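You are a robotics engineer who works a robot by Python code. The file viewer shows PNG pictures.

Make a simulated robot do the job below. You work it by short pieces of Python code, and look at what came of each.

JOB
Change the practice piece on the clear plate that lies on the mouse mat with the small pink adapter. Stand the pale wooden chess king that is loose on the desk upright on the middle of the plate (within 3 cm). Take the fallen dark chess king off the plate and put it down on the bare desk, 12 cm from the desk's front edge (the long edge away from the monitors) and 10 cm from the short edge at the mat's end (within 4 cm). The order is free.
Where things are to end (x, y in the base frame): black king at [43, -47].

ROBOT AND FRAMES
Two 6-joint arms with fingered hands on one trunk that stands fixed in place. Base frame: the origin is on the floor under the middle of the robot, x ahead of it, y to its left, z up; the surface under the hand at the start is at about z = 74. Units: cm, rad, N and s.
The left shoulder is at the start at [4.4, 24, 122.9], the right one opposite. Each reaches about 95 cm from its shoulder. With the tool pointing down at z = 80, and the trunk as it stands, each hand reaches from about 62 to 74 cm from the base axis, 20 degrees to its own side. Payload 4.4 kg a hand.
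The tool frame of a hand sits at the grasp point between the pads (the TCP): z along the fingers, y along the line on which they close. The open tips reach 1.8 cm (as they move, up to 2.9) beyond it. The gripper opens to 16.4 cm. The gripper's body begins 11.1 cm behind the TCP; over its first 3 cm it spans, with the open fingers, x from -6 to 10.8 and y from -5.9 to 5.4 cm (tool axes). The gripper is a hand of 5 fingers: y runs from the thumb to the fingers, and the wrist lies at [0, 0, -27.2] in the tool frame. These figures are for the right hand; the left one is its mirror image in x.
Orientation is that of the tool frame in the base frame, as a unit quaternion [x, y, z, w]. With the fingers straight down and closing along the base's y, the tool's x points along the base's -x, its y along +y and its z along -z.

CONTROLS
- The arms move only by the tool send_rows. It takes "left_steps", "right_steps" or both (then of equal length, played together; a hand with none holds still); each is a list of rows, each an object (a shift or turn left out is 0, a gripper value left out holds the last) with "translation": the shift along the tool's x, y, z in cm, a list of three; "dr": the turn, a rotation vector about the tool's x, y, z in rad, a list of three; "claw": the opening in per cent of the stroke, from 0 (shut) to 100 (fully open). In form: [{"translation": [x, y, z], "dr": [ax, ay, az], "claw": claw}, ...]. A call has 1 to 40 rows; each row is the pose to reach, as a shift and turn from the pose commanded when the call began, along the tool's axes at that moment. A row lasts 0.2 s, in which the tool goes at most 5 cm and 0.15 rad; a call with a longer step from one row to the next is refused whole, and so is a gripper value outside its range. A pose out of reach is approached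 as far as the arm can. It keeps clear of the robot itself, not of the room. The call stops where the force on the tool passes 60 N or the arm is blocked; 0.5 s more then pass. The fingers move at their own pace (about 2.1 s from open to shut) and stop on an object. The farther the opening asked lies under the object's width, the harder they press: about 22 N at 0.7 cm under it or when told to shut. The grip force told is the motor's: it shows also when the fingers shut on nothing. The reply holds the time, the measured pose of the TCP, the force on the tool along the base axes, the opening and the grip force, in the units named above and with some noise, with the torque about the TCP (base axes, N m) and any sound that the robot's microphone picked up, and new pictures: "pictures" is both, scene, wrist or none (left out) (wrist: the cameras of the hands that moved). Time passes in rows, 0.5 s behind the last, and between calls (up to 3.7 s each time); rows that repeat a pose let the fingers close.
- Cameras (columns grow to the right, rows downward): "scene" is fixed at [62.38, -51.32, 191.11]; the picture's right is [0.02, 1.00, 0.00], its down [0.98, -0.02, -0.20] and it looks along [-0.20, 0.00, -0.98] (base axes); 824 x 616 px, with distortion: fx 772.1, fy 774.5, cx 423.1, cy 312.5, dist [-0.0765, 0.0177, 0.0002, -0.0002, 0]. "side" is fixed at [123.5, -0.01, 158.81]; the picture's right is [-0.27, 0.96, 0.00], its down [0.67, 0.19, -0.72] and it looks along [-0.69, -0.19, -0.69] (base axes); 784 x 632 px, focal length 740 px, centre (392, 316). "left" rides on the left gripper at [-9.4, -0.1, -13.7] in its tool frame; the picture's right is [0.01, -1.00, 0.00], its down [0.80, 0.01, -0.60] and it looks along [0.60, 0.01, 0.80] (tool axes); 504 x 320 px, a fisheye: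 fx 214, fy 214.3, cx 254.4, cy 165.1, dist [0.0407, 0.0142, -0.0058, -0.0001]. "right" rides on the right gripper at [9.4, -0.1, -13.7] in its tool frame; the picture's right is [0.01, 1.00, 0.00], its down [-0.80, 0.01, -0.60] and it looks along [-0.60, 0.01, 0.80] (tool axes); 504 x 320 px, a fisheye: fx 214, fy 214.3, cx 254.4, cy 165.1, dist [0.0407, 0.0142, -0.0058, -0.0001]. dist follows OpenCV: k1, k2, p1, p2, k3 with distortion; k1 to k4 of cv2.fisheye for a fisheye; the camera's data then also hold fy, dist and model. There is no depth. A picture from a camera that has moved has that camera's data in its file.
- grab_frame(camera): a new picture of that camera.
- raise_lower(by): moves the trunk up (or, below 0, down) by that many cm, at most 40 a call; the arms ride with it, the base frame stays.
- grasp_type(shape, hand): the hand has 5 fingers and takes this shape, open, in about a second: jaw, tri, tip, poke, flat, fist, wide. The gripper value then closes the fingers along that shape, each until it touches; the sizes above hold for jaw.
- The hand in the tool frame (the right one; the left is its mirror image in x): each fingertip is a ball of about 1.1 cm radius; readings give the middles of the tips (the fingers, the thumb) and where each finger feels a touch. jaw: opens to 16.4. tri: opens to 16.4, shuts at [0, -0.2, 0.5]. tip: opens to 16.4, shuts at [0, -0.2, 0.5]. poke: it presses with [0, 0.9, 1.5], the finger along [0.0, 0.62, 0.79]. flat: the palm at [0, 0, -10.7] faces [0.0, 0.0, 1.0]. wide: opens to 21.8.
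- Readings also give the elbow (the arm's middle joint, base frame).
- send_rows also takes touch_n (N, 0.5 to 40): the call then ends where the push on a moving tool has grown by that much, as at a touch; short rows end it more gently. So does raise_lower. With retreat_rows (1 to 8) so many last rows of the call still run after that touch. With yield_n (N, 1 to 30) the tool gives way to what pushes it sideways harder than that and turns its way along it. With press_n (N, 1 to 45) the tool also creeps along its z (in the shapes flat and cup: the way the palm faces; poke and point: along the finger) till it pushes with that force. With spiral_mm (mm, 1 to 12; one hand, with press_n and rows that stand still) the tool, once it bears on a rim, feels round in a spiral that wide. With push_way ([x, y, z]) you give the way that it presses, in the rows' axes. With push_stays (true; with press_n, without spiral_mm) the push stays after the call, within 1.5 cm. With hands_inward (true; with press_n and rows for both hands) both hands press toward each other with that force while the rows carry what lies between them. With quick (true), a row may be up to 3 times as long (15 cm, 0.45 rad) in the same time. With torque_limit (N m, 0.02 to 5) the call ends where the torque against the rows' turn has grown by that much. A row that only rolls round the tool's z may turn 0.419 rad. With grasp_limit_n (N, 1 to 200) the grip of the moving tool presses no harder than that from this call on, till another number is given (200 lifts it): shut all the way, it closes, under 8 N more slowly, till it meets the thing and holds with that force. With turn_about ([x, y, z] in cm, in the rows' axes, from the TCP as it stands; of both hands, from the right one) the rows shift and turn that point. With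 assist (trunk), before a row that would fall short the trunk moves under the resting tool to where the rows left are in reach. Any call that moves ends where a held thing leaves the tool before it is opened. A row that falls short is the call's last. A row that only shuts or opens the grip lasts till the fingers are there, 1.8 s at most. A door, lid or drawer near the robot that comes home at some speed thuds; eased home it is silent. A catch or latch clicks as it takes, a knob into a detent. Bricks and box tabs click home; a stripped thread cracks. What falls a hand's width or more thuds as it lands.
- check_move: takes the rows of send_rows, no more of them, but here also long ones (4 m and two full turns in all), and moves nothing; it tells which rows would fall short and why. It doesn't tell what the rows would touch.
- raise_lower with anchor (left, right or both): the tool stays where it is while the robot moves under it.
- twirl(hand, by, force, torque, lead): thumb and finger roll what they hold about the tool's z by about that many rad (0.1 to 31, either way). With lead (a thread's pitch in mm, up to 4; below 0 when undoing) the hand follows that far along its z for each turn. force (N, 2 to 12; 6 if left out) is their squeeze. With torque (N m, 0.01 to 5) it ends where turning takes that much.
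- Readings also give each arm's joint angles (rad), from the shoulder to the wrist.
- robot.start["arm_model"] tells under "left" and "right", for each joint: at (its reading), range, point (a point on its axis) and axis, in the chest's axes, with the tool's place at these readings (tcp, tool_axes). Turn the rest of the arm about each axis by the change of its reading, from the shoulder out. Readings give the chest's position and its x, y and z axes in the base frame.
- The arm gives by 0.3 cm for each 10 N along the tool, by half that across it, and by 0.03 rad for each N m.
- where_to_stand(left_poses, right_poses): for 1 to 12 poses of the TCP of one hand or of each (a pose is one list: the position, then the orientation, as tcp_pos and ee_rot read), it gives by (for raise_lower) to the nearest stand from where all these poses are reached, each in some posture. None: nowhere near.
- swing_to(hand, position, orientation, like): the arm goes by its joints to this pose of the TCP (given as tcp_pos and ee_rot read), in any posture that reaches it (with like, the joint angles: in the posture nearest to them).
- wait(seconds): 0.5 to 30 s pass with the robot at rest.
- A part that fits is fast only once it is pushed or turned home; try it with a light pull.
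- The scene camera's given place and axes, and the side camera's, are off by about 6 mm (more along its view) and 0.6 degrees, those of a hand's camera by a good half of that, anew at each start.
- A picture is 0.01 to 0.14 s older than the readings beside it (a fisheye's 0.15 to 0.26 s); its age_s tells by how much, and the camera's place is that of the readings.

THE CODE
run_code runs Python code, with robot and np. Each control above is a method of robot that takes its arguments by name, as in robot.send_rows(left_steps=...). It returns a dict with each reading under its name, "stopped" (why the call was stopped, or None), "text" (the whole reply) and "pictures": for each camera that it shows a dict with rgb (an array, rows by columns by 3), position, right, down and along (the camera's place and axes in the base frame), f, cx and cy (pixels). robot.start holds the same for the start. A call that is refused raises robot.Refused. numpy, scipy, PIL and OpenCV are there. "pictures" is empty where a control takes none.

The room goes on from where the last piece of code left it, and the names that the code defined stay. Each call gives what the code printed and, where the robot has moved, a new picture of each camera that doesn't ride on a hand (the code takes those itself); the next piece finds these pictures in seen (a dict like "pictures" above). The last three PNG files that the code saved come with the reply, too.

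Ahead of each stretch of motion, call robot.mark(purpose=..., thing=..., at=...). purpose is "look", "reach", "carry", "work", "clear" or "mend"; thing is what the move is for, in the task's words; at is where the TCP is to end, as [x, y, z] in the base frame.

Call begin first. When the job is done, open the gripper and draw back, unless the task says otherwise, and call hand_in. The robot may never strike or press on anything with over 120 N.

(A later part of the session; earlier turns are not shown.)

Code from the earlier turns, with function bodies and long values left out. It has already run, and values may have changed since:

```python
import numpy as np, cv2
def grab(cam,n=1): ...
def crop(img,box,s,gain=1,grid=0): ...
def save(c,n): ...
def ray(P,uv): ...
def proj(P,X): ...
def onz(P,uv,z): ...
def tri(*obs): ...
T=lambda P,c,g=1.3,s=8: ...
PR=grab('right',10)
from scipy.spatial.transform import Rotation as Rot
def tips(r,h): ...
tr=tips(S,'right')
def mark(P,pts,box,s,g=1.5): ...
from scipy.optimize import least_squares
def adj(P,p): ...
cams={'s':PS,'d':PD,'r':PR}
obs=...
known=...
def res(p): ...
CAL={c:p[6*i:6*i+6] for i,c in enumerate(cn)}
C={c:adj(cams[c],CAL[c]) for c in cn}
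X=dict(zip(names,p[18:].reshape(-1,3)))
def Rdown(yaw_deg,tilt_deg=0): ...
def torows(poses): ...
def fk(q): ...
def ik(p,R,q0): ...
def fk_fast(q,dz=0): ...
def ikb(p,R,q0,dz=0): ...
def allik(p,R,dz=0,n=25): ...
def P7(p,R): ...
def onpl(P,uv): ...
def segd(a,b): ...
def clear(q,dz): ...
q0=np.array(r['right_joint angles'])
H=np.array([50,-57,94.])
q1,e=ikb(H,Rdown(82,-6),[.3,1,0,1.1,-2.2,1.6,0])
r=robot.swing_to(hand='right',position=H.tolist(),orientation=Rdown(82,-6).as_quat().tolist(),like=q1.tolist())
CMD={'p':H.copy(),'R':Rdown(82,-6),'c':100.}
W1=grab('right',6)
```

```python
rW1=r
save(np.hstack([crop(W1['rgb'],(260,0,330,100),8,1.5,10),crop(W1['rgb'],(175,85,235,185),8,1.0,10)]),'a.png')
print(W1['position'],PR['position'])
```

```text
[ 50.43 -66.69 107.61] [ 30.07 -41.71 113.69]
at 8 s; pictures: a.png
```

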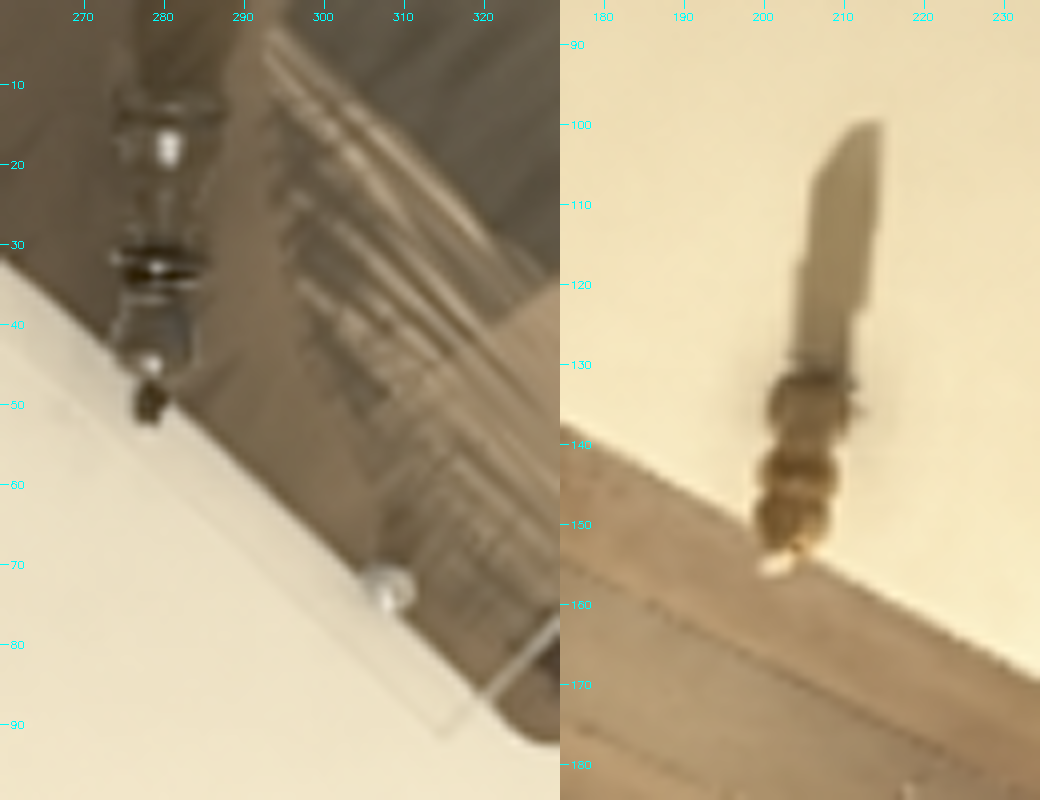

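```python
def adjw(P,p):
    B=np.array([P['right'],P['down'],P['along']]).T
    return adj(P,np.r_[B@p[:3],B@p[3:6]])
cams['w1']=W1
for k,uv in {'dbase':(280.7,12),'dcol':(279.3,32.3),'dtip':(278,52.3),'n2':(308,73),'B':(315,91.7),'pbase':(205.7,135),'ptop':(202.3,155.3),'hub':(120.3,112)}.items(): obs[k]['w1']=uv
def BA(verbose=True):
    global C,X,CAL
    names=list(obs); wn=[c for c in cams if c not in('s','d')]
    X0=np.array([X[n] if n in X else tri(*[(cams[c],uv) for c,uv in obs[n].items()])[0] for n in names])
    k0=18+6*len(wn)
    def mk(p):
        Cc={'s':adj(cams['s'],p[:6]),'d':adj(cams['d'],p[6:12])}
        for i,c in enumerate(wn): Cc[c]=adj(adjw(cams[c],p[12:18]),p[18+6*i:24+6*i])
        return Cc
    def res(p):
        Cc=mk(p); Xx=p[k0:].reshape(-1,3); r=[]
        for i,(a,b) in enumerate([(.5,.009),(.5,.009),(.3,.006)]+[(.06,.002)]*len(wn)): r+=list(p[6*i:6*i+3]/a)+list(p[6*i+3:6*i+6]/b)
        for n_,x in zip(names,Xx):
            for c,uv in obs[n_].items(): r+=list((proj(Cc[c],x)-uv)/(0.6 if n_!='hub' else 1.5))
        for x,c,uv,s in known: r+=list((proj(Cc[c],x)-uv)/s)
        return np.array(r)
    p=least_squares(res,np.r_[np.zeros(k0),X0.ravel()],loss='soft_l1').x
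    C=mk(p); X=dict(zip(names,p[k0:].reshape(-1,3))); CAL={'s':p[:6],'d':p[6:12],'w':p[12:18]}
    for c in CAL: print(c,CAL[c][:3],np.degrees(CAL[c][3:]))
    for n_ in names: print(n_,X[n_],[ (proj(C[c],X[n_])-uv).round(1).tolist() for c,uv in obs[n_].items()])
    print([ (proj(C[c],x)-uv).round(1).tolist() for x,c,uv,s in known])
    print('plate centre',np.mean([X[k] for k in 'ABCD'],0))
BA()
print(proj(C['r'],tr))
```

```text
s [-0.07  0.12  0.2 ] [-0.8   0.1   0.48]
d [ 0.04 -0.04  0.44] [ 0.23 -0.05 -0.6 ]
w [0.27 0.65 0.13] [-0.09  0.29 -0.16]
moon [ 33.24 -74.97  74.38] [[-0.1, -0.1], [0.1, 0.0], [0.0, 0.1]]
sc1 [ 50.73 -75.69  75.49] [[0.2, 0.3], [-0.2, -0.2], [-0.1, -0.5]]
sc2 [ 50.78 -73.44  75.45] [[-0.2, 0.5], [0.2, -0.4], [0.2, -0.3]]
n1 [ 25.87 -71.79  75.61] [[-0.0, -0.1], [0.2, 0.2], [-0.3, 0.2]]
n2 [ 39.03 -57.41  75.42] [[-0.1, 0.2], [0.1, 0.1], [-0.1, -0.1], [0.2, 0.2]]
n4 [ 36.48 -86.53  75.48] [[-0.0, -0.2], [0.1, 0.3], [-0.3, 0.3]]
A [ 18.66 -72.27  75.17] [[0.0, -0.0], [-0.0, 0.0]]
B [ 37.78 -54.05  75.1 ] [[0.1, -0.2], [-0.1, -0.0], [-0.2, -0.0]]
C [ 57.04 -74.63  74.82] [[0.3, -0.3], [-0.5, 0.1]]
D [ 37.91 -92.74  74.94] [[-0.1, 0.1], [0.1, -0.0]]
ptop [ 57.37 -48.46  80.36] [[0.4, -0.5], [-0.5, 0.3], [-0.1, 0.3], [0.1, -0.1]]
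pbase [ 57.27 -48.55  74.2 ] [[-0.7, 0.2], [0.2, 0.0], [0.1, -0.1], [0.2, 0.4]]
dtip [ 43.76 -61.24  75.98] [[0.1, 0.3], [-0.0, -0.6], [0.4, -0.3], [-0.1, -0.2]]
dcol [ 43.34 -64.1   76.1 ] [[-0.3, 0.1], [0.2, 0.0], [0.1, 0.1]]
dbase [ 42.92 -67.    76.16] [[0.1, -0.2], [-0.1, 0.0], [-0.1, 0.0]]
hub [ 69.99 -57.    76.17] [[-0.2, -0.2], [0.1, 0.1], [0.4, 0.3], [-0.1, -0.1]]
[[2.0, -1.6], [-0.5, -1.2], [0.7, 0.5], [1.4, 0.9], [0.9, -1.3], [0.2, 0.3]]
plate centre [ 37.85 -73.42  75.01]
[[369.02  98.91]
 [359.14 132.31]
 [351.73 159.07]
 [343.71 182.95]
 [136.79 145.62]]
at 8 s; pictures: none, as the robot has not moved
```

```python
from scipy.spatial.transform import Slerp
from scipy.interpolate import CubicSpline
def plan(ways,N,R1=None,c1=None,cspan=(0,1),rspan=(0,1),hold=0):
    # smooth path from the commanded pose through the way points (Bezier control points)
    P_=np.array([CMD['p']]+[np.array(w,float) for w in ways])
    def bez(t):
        Q=P_.copy()
        while len(Q)>1: Q=Q[:-1]*(1-t)+Q[1:]*t
        return Q[0]
    ts=np.linspace(0,1,200); B=np.array([bez(t) for t in ts]); L=np.r_[0,np.cumsum(np.linalg.norm(np.diff(B,axis=0),axis=1))]
    R1=R1 if R1 is not None else CMD['R']; c1=CMD['c'] if c1 is None else c1
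    sl=Slerp([0,1],Rot.concatenate([CMD['R'],R1])); out=[]
    for i in range(1,N+1):
        u=i/N; s=(1-np.cos(np.pi*u))/2
        p=bez(np.interp(s*L[-1],L,ts)) if L[-1]>1e-6 else P_[0]
        sr=np.clip((s-rspan[0])/(rspan[1]-rspan[0]),0,1); sc_=np.clip((u-cspan[0])/(cspan[1]-cspan[0]),0,1)
        out.append((p,sl(sr),CMD['c']+(c1-CMD['c'])*sc_))
    return out+[out[-1]]*hold
def show(r):
    print('\n'.join(l for l in r['text'].split('\n') if not l.startswith(('left_','chest','trunk'))))
LAST={'r':r}
def pclear(poses):
    q=np.array(LAST['r']['right_joint angles']); m=99; em=0
    for p,R,c in poses:
        q,e=ikb(p,R,q); m=min(m,clear(q,0).min()); em=max(em,e)
    return round(m,1),round(em,2),q
def go(poses,**kw):
    r=robot.send_rows(right_steps=torows(poses),**kw); LAST['r']=r
    if r['stopped']: CMD.update(p=np.array(r['right_tcp_pos'],float),R=Rot.from_quat(r['right_ee_rot']),c=poses[-1][2])
    else: CMD.update(p=np.array(poses[-1][0],float),R=poses[-1][1],c=poses[-1][2])
    print('stopped:',r['stopped'],'cmd',CMD['p']); show(r); return r
ps=plan([(45,-62.5,89),(43.4,-64.4,82.8)],9,c1=30,cspan=(0,.8))
print(pclear(ps)); print(robot.check_move(right_steps=torows(ps))['text'])
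r=go(ps)
W2=grab('right',6)
save(crop(W2['rgb'],(100,0,420,240),3,1.4,0),'a.png')
print(tips(r,'right'))
```

```text
(np.float64(13.5), np.float64(0.0), array([ 0.41,  0.86,  0.  ,  0.85, -2.37,  1.56, -0.27]))
every row is in reach
right fingertips at the last pose, as now bent (base frame): [[33.6, -67.4, 83.1], [34.0, -64.5, 83.1], [34.4, -61.7, 83.1], [34.8, -58.8, 83.1], [52.8, -65.7, 81.4]]
stopped: None cmd [ 43.4 -64.4  82.8]
t: 10.7
right_tcp_pos: [43.45, -64.45, 82.78]
right_ee_rot: [-0.656, 0.753, 0.04, -0.037]
right_force: [-0.7, -0.6, -0.9]
right_ft_torque: [-0.02, 0.0, -0.01]
right_grip_width: 4.86
right_gripper_force: 0.0
right_shape: tri
right_fingertips: [[4.28, 3.47, 0.57], [1.38, 3.51, 0.56], [-1.42, 3.49, 0.6], [-4.27, 3.47, 0.61], [-0.06, -3.84, 0.31]]
right_joint angles: [0.365, 0.873, 0.0, 0.925, -2.342, 1.581, -0.239]
right_elbow: [16.43, -50.45, 115.4]
right joints allow a turn about the tool's z of: [3.142, -2.618]
[[ 39.39 -68.21  82.6 ]
 [ 39.74 -65.33  82.61]
 [ 40.14 -62.56  82.56]
 [ 40.55 -59.74  82.54]
 [ 47.21 -64.91  82.05]]
at 11 s; pictures: scene, side, a.png
```

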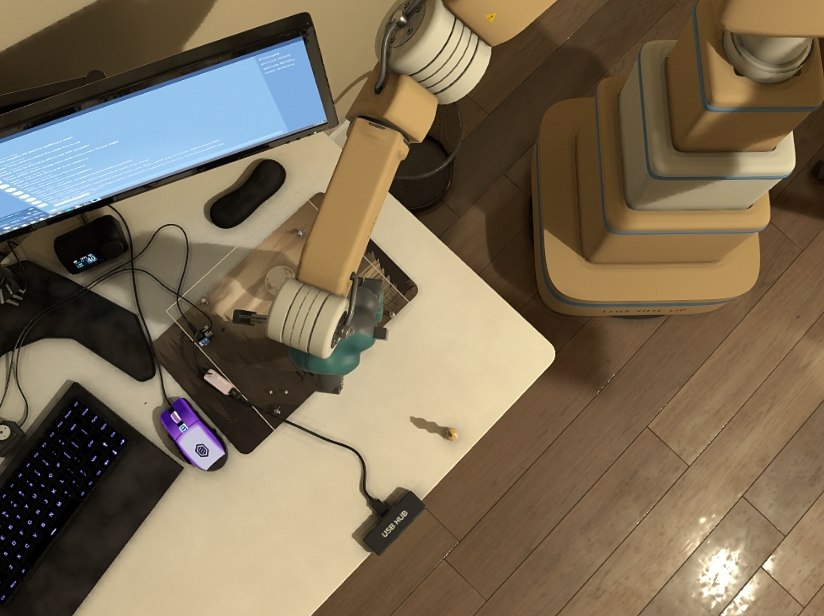

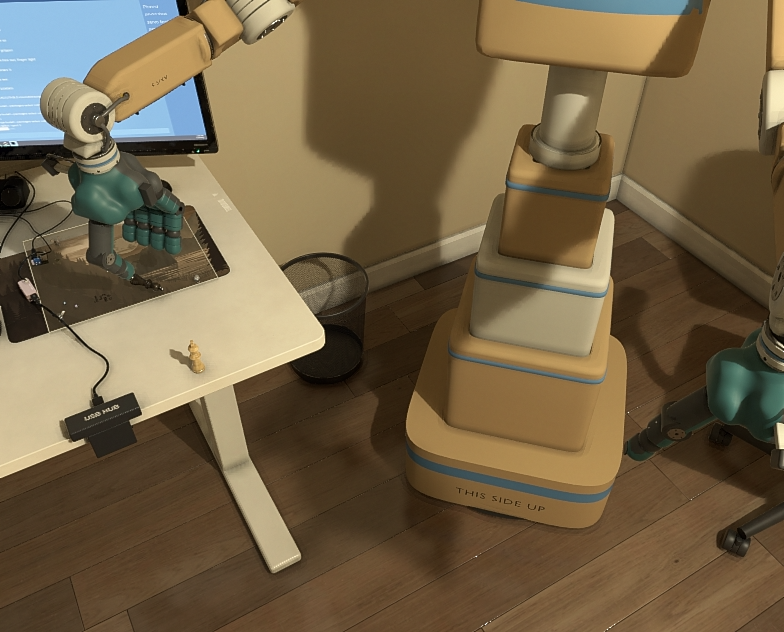

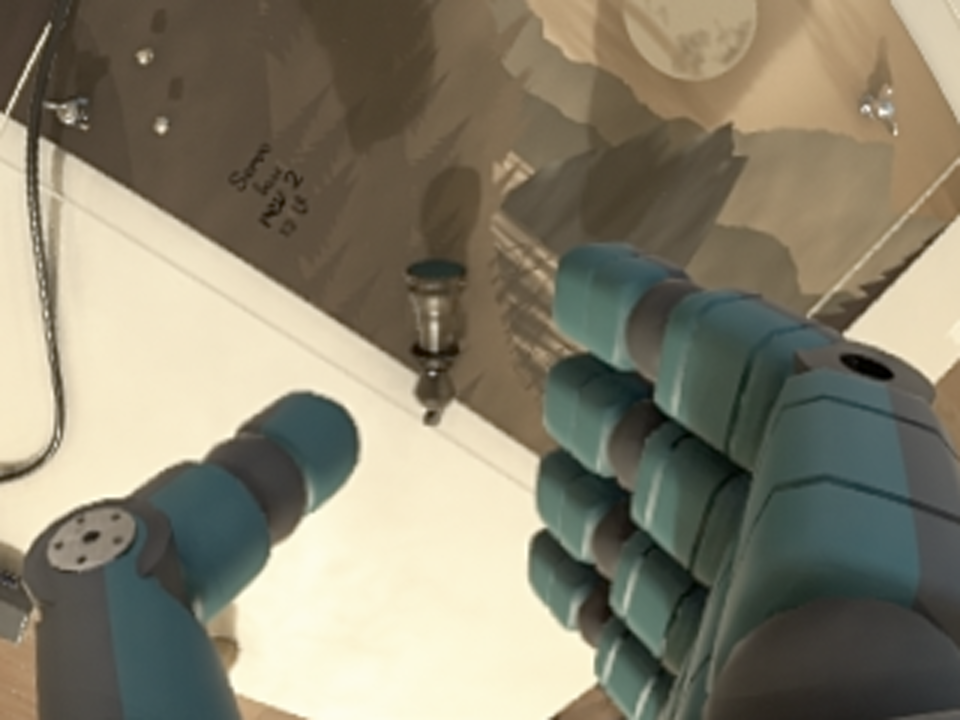

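```python
save(np.hstack([crop(W2['rgb'],(220,75,270,150),10,1.6,10),crop(W2['rgb'],(110,0,170,75),10,1.3,10)]),'a.png')
cams['w2']=W2
for k,uv in {'dbase':(244.8,89.7),'dcol':(244.5,115.5),'dtip':(243.2,140),'sc1':(147.8,18.5),'sc2':(153.2,41.5),'n1':(392.2,34.5)}.items(): obs[k]['w2']=uv
BA()
```

```text
s [-0.05  0.12  0.17] [-0.79  0.14  0.45]
d [ 0.01 -0.12  0.41] [ 0.27 -0.05 -0.62]
w [0.28 0.59 0.1 ] [-0.11  0.3  -0.09]
moon [ 33.16 -74.95  74.3 ] [[-0.1, -0.0], [0.1, 0.0], [0.0, 0.1]]
sc1 [ 50.65 -75.68  75.4 ] [[0.2, 0.2], [-0.1, -0.2], [-0.1, -0.7], [-0.1, -0.0]]
sc2 [ 50.69 -73.41  75.37] [[-0.1, 0.4], [0.3, -0.4], [0.3, -0.4], [-0.2, -0.1]]
n1 [ 25.76 -71.81  75.47] [[-0.2, -0.1], [0.1, 0.3], [-0.3, 0.1], [0.0, 0.2]]
n2 [ 38.97 -57.39  75.37] [[-0.1, 0.2], [0.1, 0.1], [-0.1, -0.1], [0.1, 0.2]]
n4 [ 36.39 -86.52  75.39] [[-0.0, -0.2], [0.1, 0.3], [-0.3, 0.3]]
A [ 18.57 -72.25  75.08] [[0.0, -0.0], [-0.0, 0.0]]
B [ 37.72 -54.02  75.06] [[0.1, -0.2], [-0.1, -0.1], [-0.2, -0.0]]
C [ 56.97 -74.62  74.74] [[0.4, -0.3], [-0.5, 0.1]]
D [ 37.81 -92.74  74.83] [[-0.1, 0.1], [0.1, -0.0]]
ptop [ 57.33 -48.44  80.32] [[0.4, -0.4], [-0.5, 0.3], [-0.1, 0.3], [0.2, -0.0]]
pbase [ 57.23 -48.53  74.17] [[-0.7, 0.3], [0.2, 0.0], [0.1, -0.1], [0.3, 0.4]]
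dtip [ 43.75 -61.21  75.99] [[0.1, 0.6], [-0.2, -0.7], [0.4, 0.0], [-0.3, 0.0], [0.6, -0.2]]
dcol [ 43.25 -64.11  75.98] [[-0.4, 0.1], [0.2, 0.2], [0.1, 0.0], [-0.0, 0.1]]
dbase [ 42.84 -66.98  76.1 ] [[0.1, -0.3], [-0.0, -0.1], [0.0, 0.1], [-0.2, -0.1]]
hub [ 69.95 -56.99  76.13] [[-0.2, -0.1], [0.1, 0.0], [0.4, 0.3], [0.0, -0.1]]
[[1.8, -1.4], [-0.8, -1.3], [0.6, 0.4], [1.2, 1.1], [0.9, -1.2], [0.2, 0.4]]
plate centre [ 37.77 -73.41  74.93]
at 11 s; pictures: a.png
```

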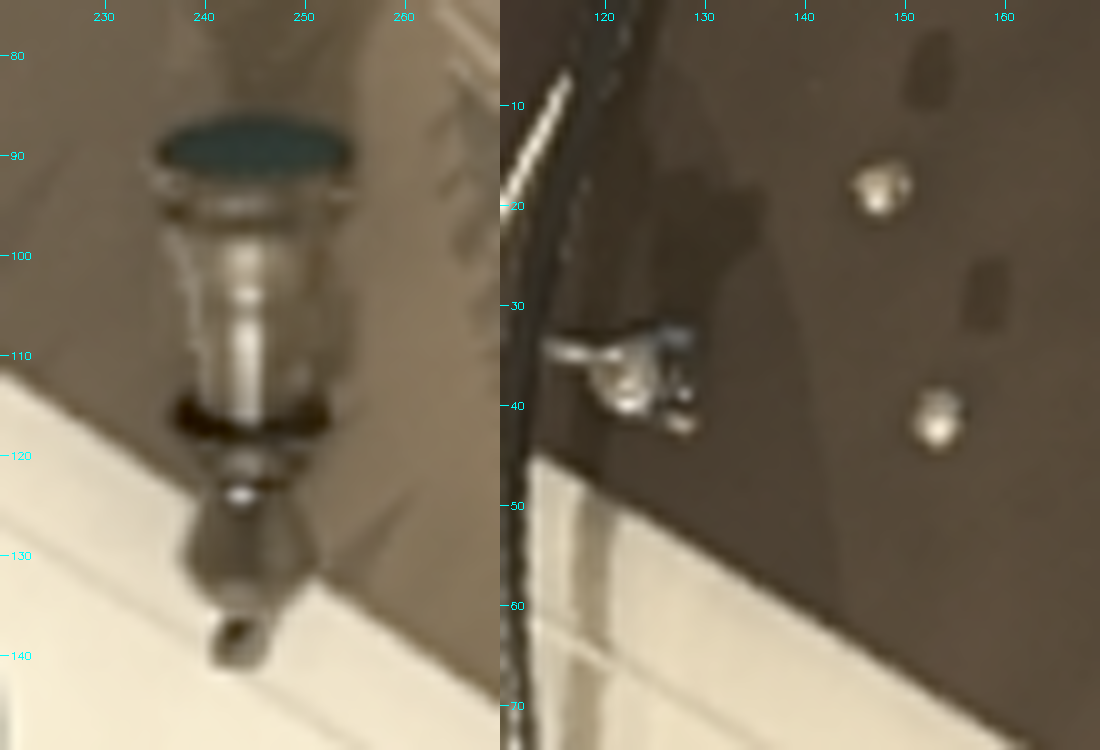

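```python
ps=plan([(43.13,-64.3,79),(43.13,-64.3,76.85)],12,c1=22,cspan=(0,.5))
r=go(ps,touch_n=3)
print(tips(r,'right'))
W3=grab('right',4)
save(crop(W3['rgb'],(170,70,340,230),5,1.5,0),'a.png')
```

```text
stopped: stopped in row 11 (right hand): the force on the tool changed by as much as was asked; the commanded pose now lies on the row's line, as far along as the tool got cmd [ 43.22 -64.23  77.5 ]
t: 14.0
right_tcp_pos: [43.22, -64.23, 77.5]
right_ee_rot: [-0.657, 0.752, 0.04, -0.034]
right_force: [-0.5, -1.0, 0.6]
right_ft_torque: [0.04, -0.01, 0.02]
right_grip_width: 3.55
right_gripper_force: 0.1
right_shape: tri
right_fingertips: [[4.3, 2.87, 0.74], [1.38, 2.87, 0.71], [-1.38, 2.82, 0.71], [-4.32, 2.9, 0.66], [-0.02, -3.17, 0.33]]
right_touch: [-, -, -, -, [0.03, -3.37, 1.94]]
right_joint angles: [0.412, 0.799, 0.0, 0.74, -2.407, 1.454, -0.318]
right_elbow: [18.27, -48.48, 114.03]
right joints allow a turn about the tool's z of: [3.316, -2.618]
stopped in row 11 (right hand): the force on the tool changed by as much as was asked; the commanded pose now lies on the row's line, as far along as the tool got
[[ 39.74 -68.1   77.06]
 [ 40.13 -65.2   77.09]
 [ 40.55 -62.48  77.09]
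 [ 40.87 -59.55  77.15]
 [ 46.31 -64.63  76.84]]
at 14 s; pictures: scene, side, a.png
```

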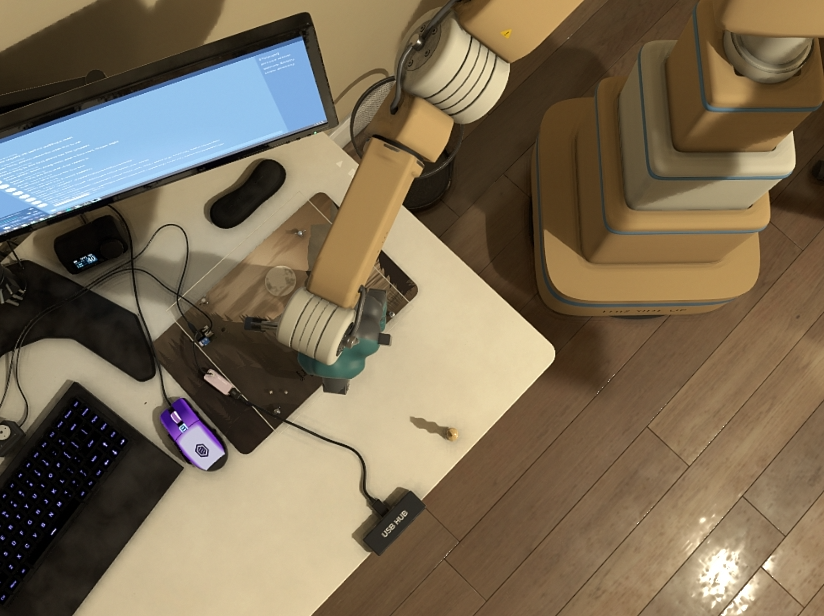

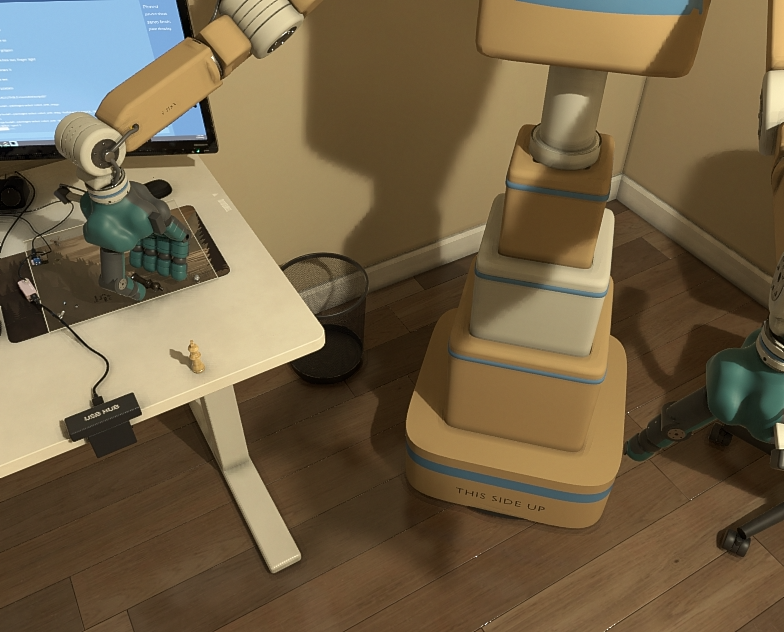

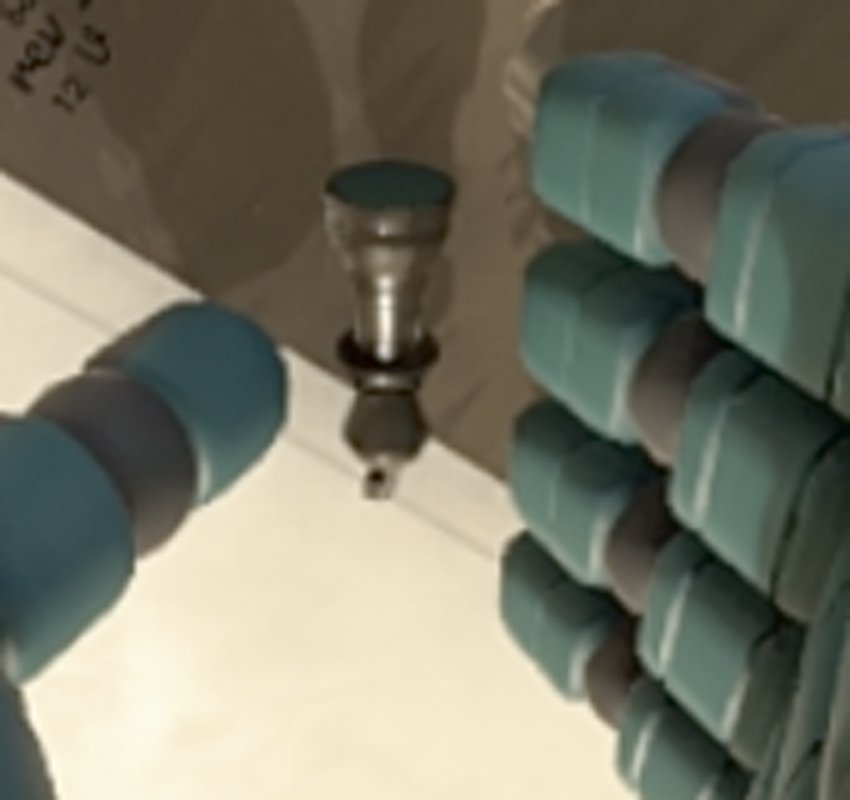

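```python
def cal(P,c): return adj(P,CAL[c]) if c in 'sd' else adjw(P,CAL['w'])
D3=cal(grab('side',6),'d'); W3c=cal(W3,'w'); t3=tips(r,'right')
Rr=Rot.from_quat(r['right_ee_rot']); tp=np.array(r['right_tcp_pos'])+Rr.apply([0.03,-3.37,1.94]); print('touch',tp)
def dots(c,P,pts,box,s,col=(255,255,0)):
    for Xx in pts:
        u,v=proj(P,Xx); cv2.circle(c,(int((u-box[0]+.5)*s),int((v-box[1]+.5)*s)),3,col,-1)
    return c
kk=[X['dbase'],X['dcol'],X['dtip'],tp]
b=(100,220,210,320); save(dots(mark(D3,t3,b,9,1.7),D3,kk,b,9),'a.png')
b=(170,70,340,230); save(dots(mark(W3c,t3,b,5,1.5),W3c,kk,b,5),'b.png')
```

```text
touch [ 46.34 -64.68  75.22]
at 14 s; pictures: a.png, b.png
```

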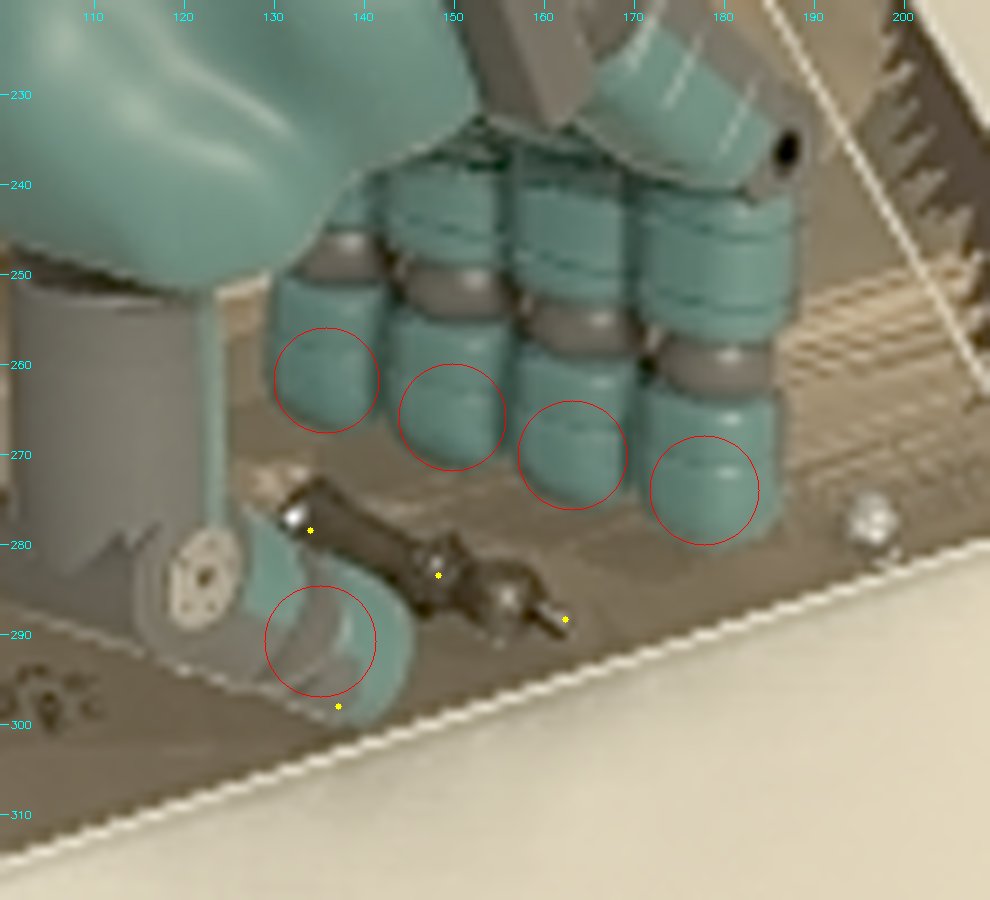

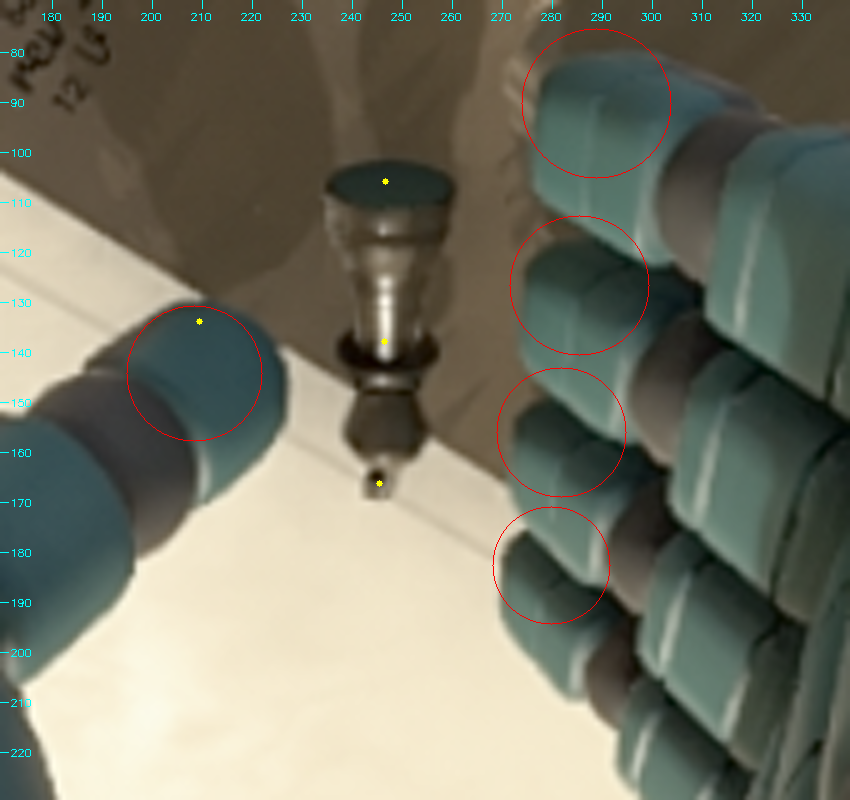

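```python
ps=plan([(43.35,-64.28,77.27)],3,R1=Rdown(82,0),c1=20)
ps+=[(ps[-1][0],ps[-1][1],0)]*2
r=go(ps,grasp_limit_n=7)
print(tips(r,'right'))
W4=grab('right',4)
save(crop(W4['rgb'],(170,70,340,230),5,1.5,0),'a.png')
```

```text
stopped: None cmd [ 43.35 -64.28  77.27]
t: 17.1
right_tcp_pos: [43.47, -64.42, 77.27]
right_ee_rot: [-0.655, 0.756, 0.0, 0.0]
right_force: [0.0, -0.2, 2.2]
right_mean force: [-0.26, 0.23, 1.12]
right_ft_torque: [-0.04, -0.01, 0.0]
right_grip_width: 0.66
right_gripper_force: 4.6
right_shape: tri
right_fingertips: [[4.31, 1.23, 0.7], [1.42, 1.19, 0.68], [-1.37, 1.19, 0.66], [-4.25, 1.1, 0.64], [0.02, -1.94, 0.35]]
right_touch: [-, [1.61, 0.33, 1.07], [-1.81, 0.47, 1.2], -, [0.04, -0.96, 1.0]]
right_joint angles: [0.291, 0.829, 0.0, 0.902, -2.321, 1.377, -0.26]
right_elbow: [14.38, -49.74, 113.2]
right joints allow a turn about the tool's z of: [3.142, -2.618]
[[ 41.64 -68.51  76.57]
 [ 42.09 -65.66  76.59]
 [ 42.49 -62.89  76.61]
 [ 42.99 -60.06  76.63]
 [ 45.39 -64.72  76.92]]
at 17 s; pictures: scene, side, a.png
```

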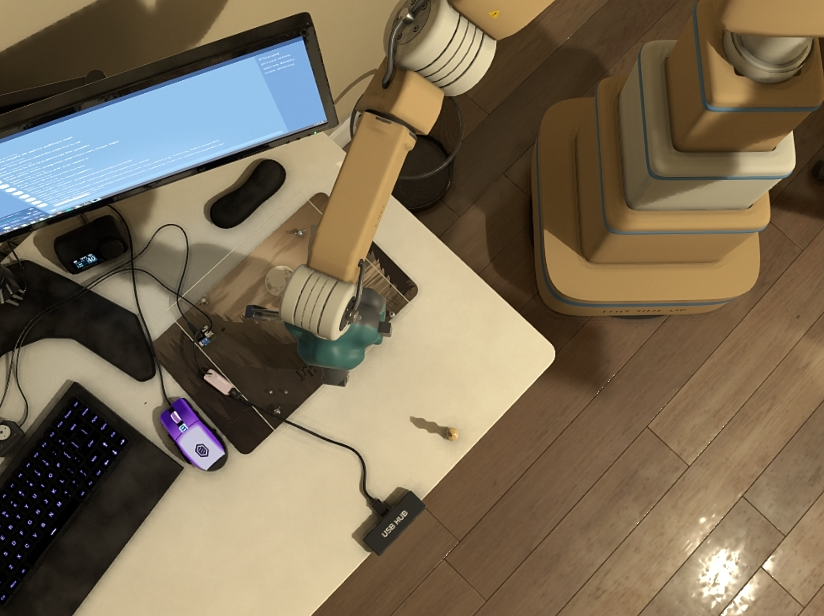

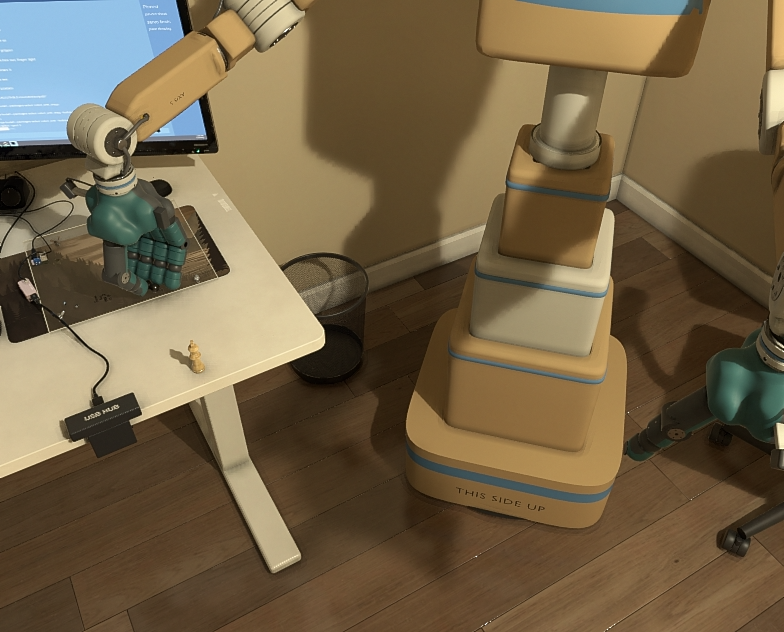

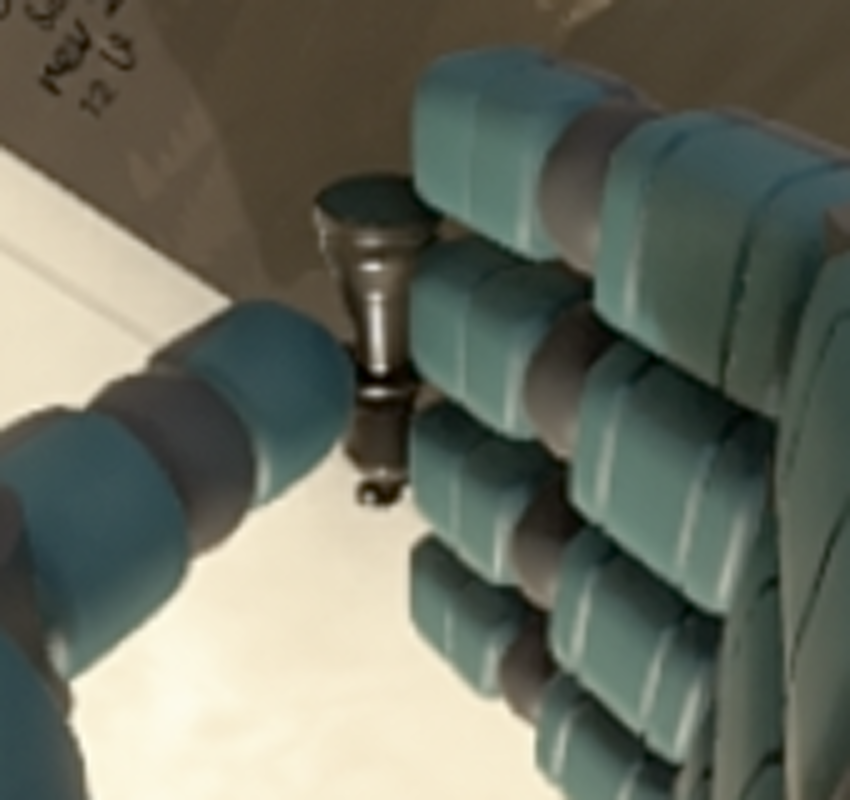

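```python
robot.mark(purpose='carry',thing='dark chess king',at=[42.9,-46.9,76.3])
ps=plan([(43.35,-64.28,84),(43.1,-56,82),(42.9,-46.9,83),(42.9,-46.9,77.4)],15)
print(np.array([p for p,_,_ in ps]))
r=go(ps)
W5=grab('right',4)
save(crop(W5['rgb'],(170,70,340,230),5,1.5,0),'a.png')
```

```text
[[ 43.35 -64.28  77.51]
 [ 43.35 -64.21  78.23]
 [ 43.34 -63.88  79.35]
 [ 43.31 -62.95  80.58]
 [ 43.27 -61.32  81.51]
 [ 43.21 -59.25  82.01]
 [ 43.15 -56.98  82.18]
 [ 43.09 -54.65  82.1 ]
 [ 43.03 -52.39  81.81]
 [ 42.98 -50.32  81.28]
 [ 42.94 -48.62  80.48]
 [ 42.91 -47.49  79.41]
 [ 42.9  -47.01  78.36]
 [ 42.9  -46.91  77.64]
 [ 42.9  -46.9   77.4 ]]
stopped: stopped in row 4 (right hand): the held thing left the tool; the commanded pose is now the measured one cmd [ 43.41 -64.13  78.9 ]
t: 18.3
right_tcp_pos: [43.41, -64.13, 78.9]
right_ee_rot: [-0.655, 0.756, 0.0, 0.001]
right_force: [0.0, 0.4, 0.3]
right_ft_torque: [0.0, 0.04, 0.04]
right_grip_width: 0.02
right_gripper_force: 0.1
right_shape: tri
right_fingertips: [[4.29, 0.73, 0.73], [1.41, 0.81, 0.66], [-1.36, 0.81, 0.77], [-4.29, 0.79, 0.73], [-0.05, -1.55, 0.31]]
right_joint angles: [0.272, 0.85, 0.0, 0.967, -2.304, 1.414, -0.227]
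right_elbow: [13.44, -50.24, 113.54]
right joints allow a turn about the tool's z of: [3.142, -2.618]
stopped in row 4 (right hand): the held thing left the tool; the commanded pose is now the measured one
at 18 s; pictures: scene, side, a.png
```

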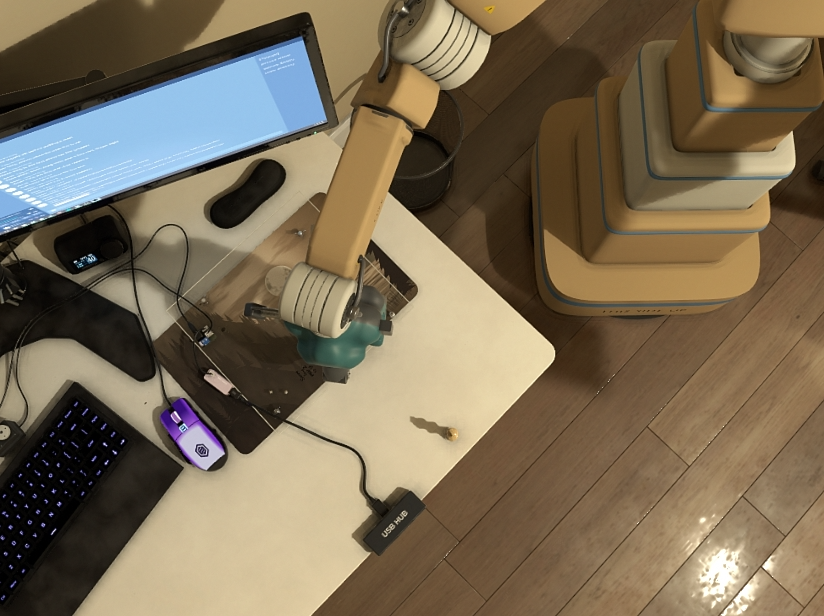

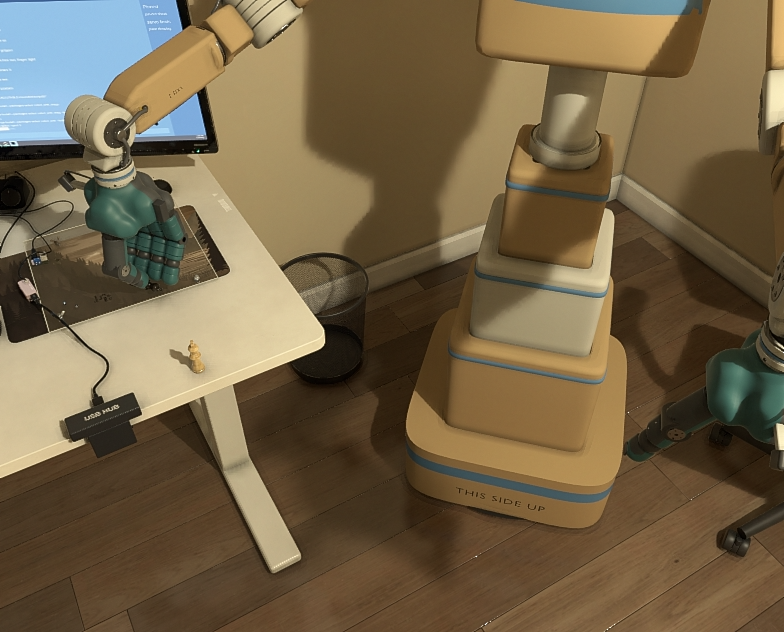

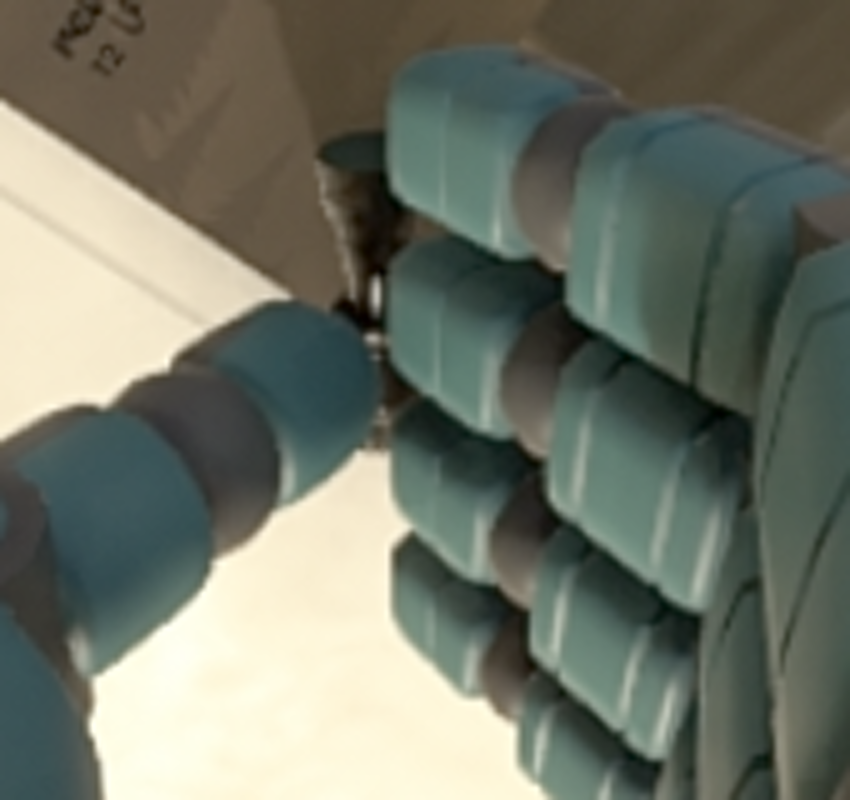

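```python
W5=grab('right',8); W5c=cal(W5,'w'); W4c=cal(W4,'w')
b=(220,85,275,175)
save(np.hstack([crop(W3['rgb'],b,7,1.8,10),crop(W4['rgb'],b,7,1.8,10),crop(W5['rgb'],b,7,1.8,10)]),'a.png')
for nm,P_,uvs in [('W3',W3c,[(247.5,106.7),(247,139.5),(245,167.5)]),('W4',W4c,[(245.5,110),(245.5,144),(245,169)]),('W5',W5c,[(245,100.5),(245,132.5),(244,158)])]:
    print(nm,[onz(P_,uv,z) for uv,z in zip(uvs,(76.1,76.0,75.95))])
D5=cal(grab('side',6),'d'); b=(100,230,200,320)
save(crop(D5['rgb'],b,9,1.7,10),'b.png')
```

```text
W3 [array([ 42.79, -66.89,  76.1 ]), array([ 43.23, -63.96,  76.  ]), array([ 43.82, -61.03,  75.95])]
W4 [array([ 43.3 , -67.01,  76.1 ]), array([ 43.76, -63.94,  76.  ]), array([ 44.21, -61.28,  75.95])]
W5 [array([ 43.38, -67.05,  76.1 ]), array([ 43.83, -64.04,  76.  ]), array([ 44.35, -61.28,  75.95])]
at 18 s; pictures: a.png, b.png
```

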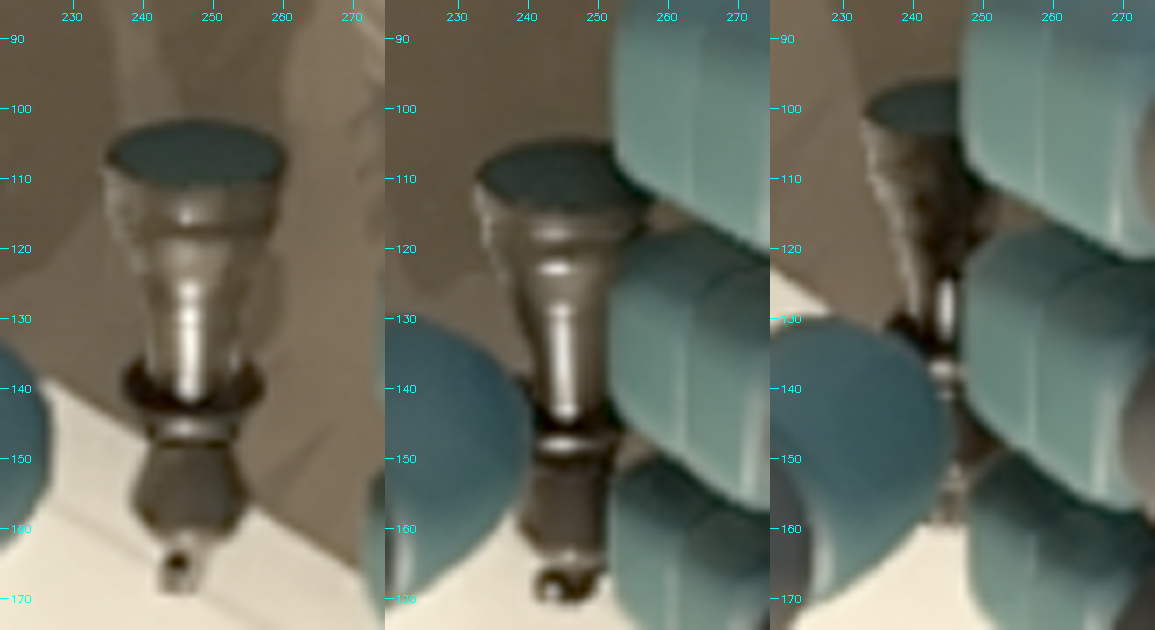

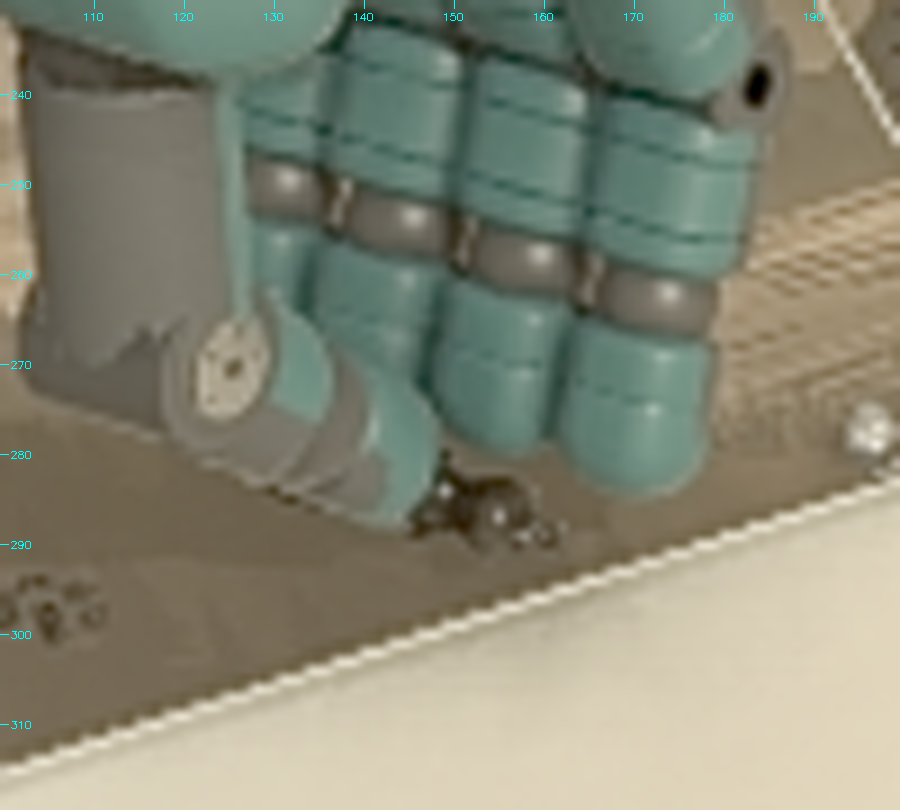

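```python
robot.mark(purpose='mend',thing='fallen dark chess king',at=[43.6,-64.0,77.0])
ps=plan([(43.62,-64.02,78.8)],3,R1=Rdown(81,3),c1=19,cspan=(0,.4))
Rg=ps[-1][1]
for z in (78.4,78.0,77.65,77.4,77.25,77.12,77.0,76.9,76.8,76.7): ps.append((np.array([43.62,-64.02,z]),Rg,19))
print(pclear(ps))
r=go(ps,touch_n=2.5)
print(tips(r,'right'))
W6=grab('right',4)
save(crop(W6['rgb'],(170,70,340,230),5,1.5,0),'a.png')
```

```text
(np.float64(12.1), np.float64(0.0), array([ 0.29,  0.81,  0.  ,  0.89, -2.32,  1.31, -0.25]))
stopped: stopped in row 10 (right hand): the force on the tool changed by as much as was asked; the commanded pose now lies on the row's line, as far along as the tool got cmd [ 43.55 -63.91  77.26]
t: 20.8
right_tcp_pos: [43.55, -63.91, 77.26]
right_ee_rot: [-0.649, 0.76, -0.017, 0.016]
right_force: [0.6, 0.2, 1.6]
right_ft_torque: [-0.07, 0.03, -0.03]
right_grip_width: 2.93
right_gripper_force: 0.0
right_shape: tri
right_fingertips: [[4.36, 2.71, 0.71], [1.33, 2.68, 0.72], [-1.36, 2.71, 0.71], [-4.36, 2.67, 0.72], [-0.04, -3.06, 0.34]]
right_touch: [[4.45, 2.9, 1.98], -, -, -, -]
right_joint angles: [0.237, 0.836, 0.0, 0.977, -2.297, 1.339, -0.213]
right_elbow: [12.44, -49.77, 112.64]
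right joints allow a turn about the tool's z of: [3.142, -2.793]
stopped in row 10 (right hand): the force on the tool changed by as much as was asked; the commanded pose now lies on the row's line, as far along as the tool got
[[ 40.23 -67.8   76.41]
 [ 40.73 -64.81  76.41]
 [ 41.12 -62.15  76.43]
 [ 41.63 -59.19  76.43]
 [ 46.59 -64.35  77.06]]
at 21 s; pictures: scene, side, a.png
```

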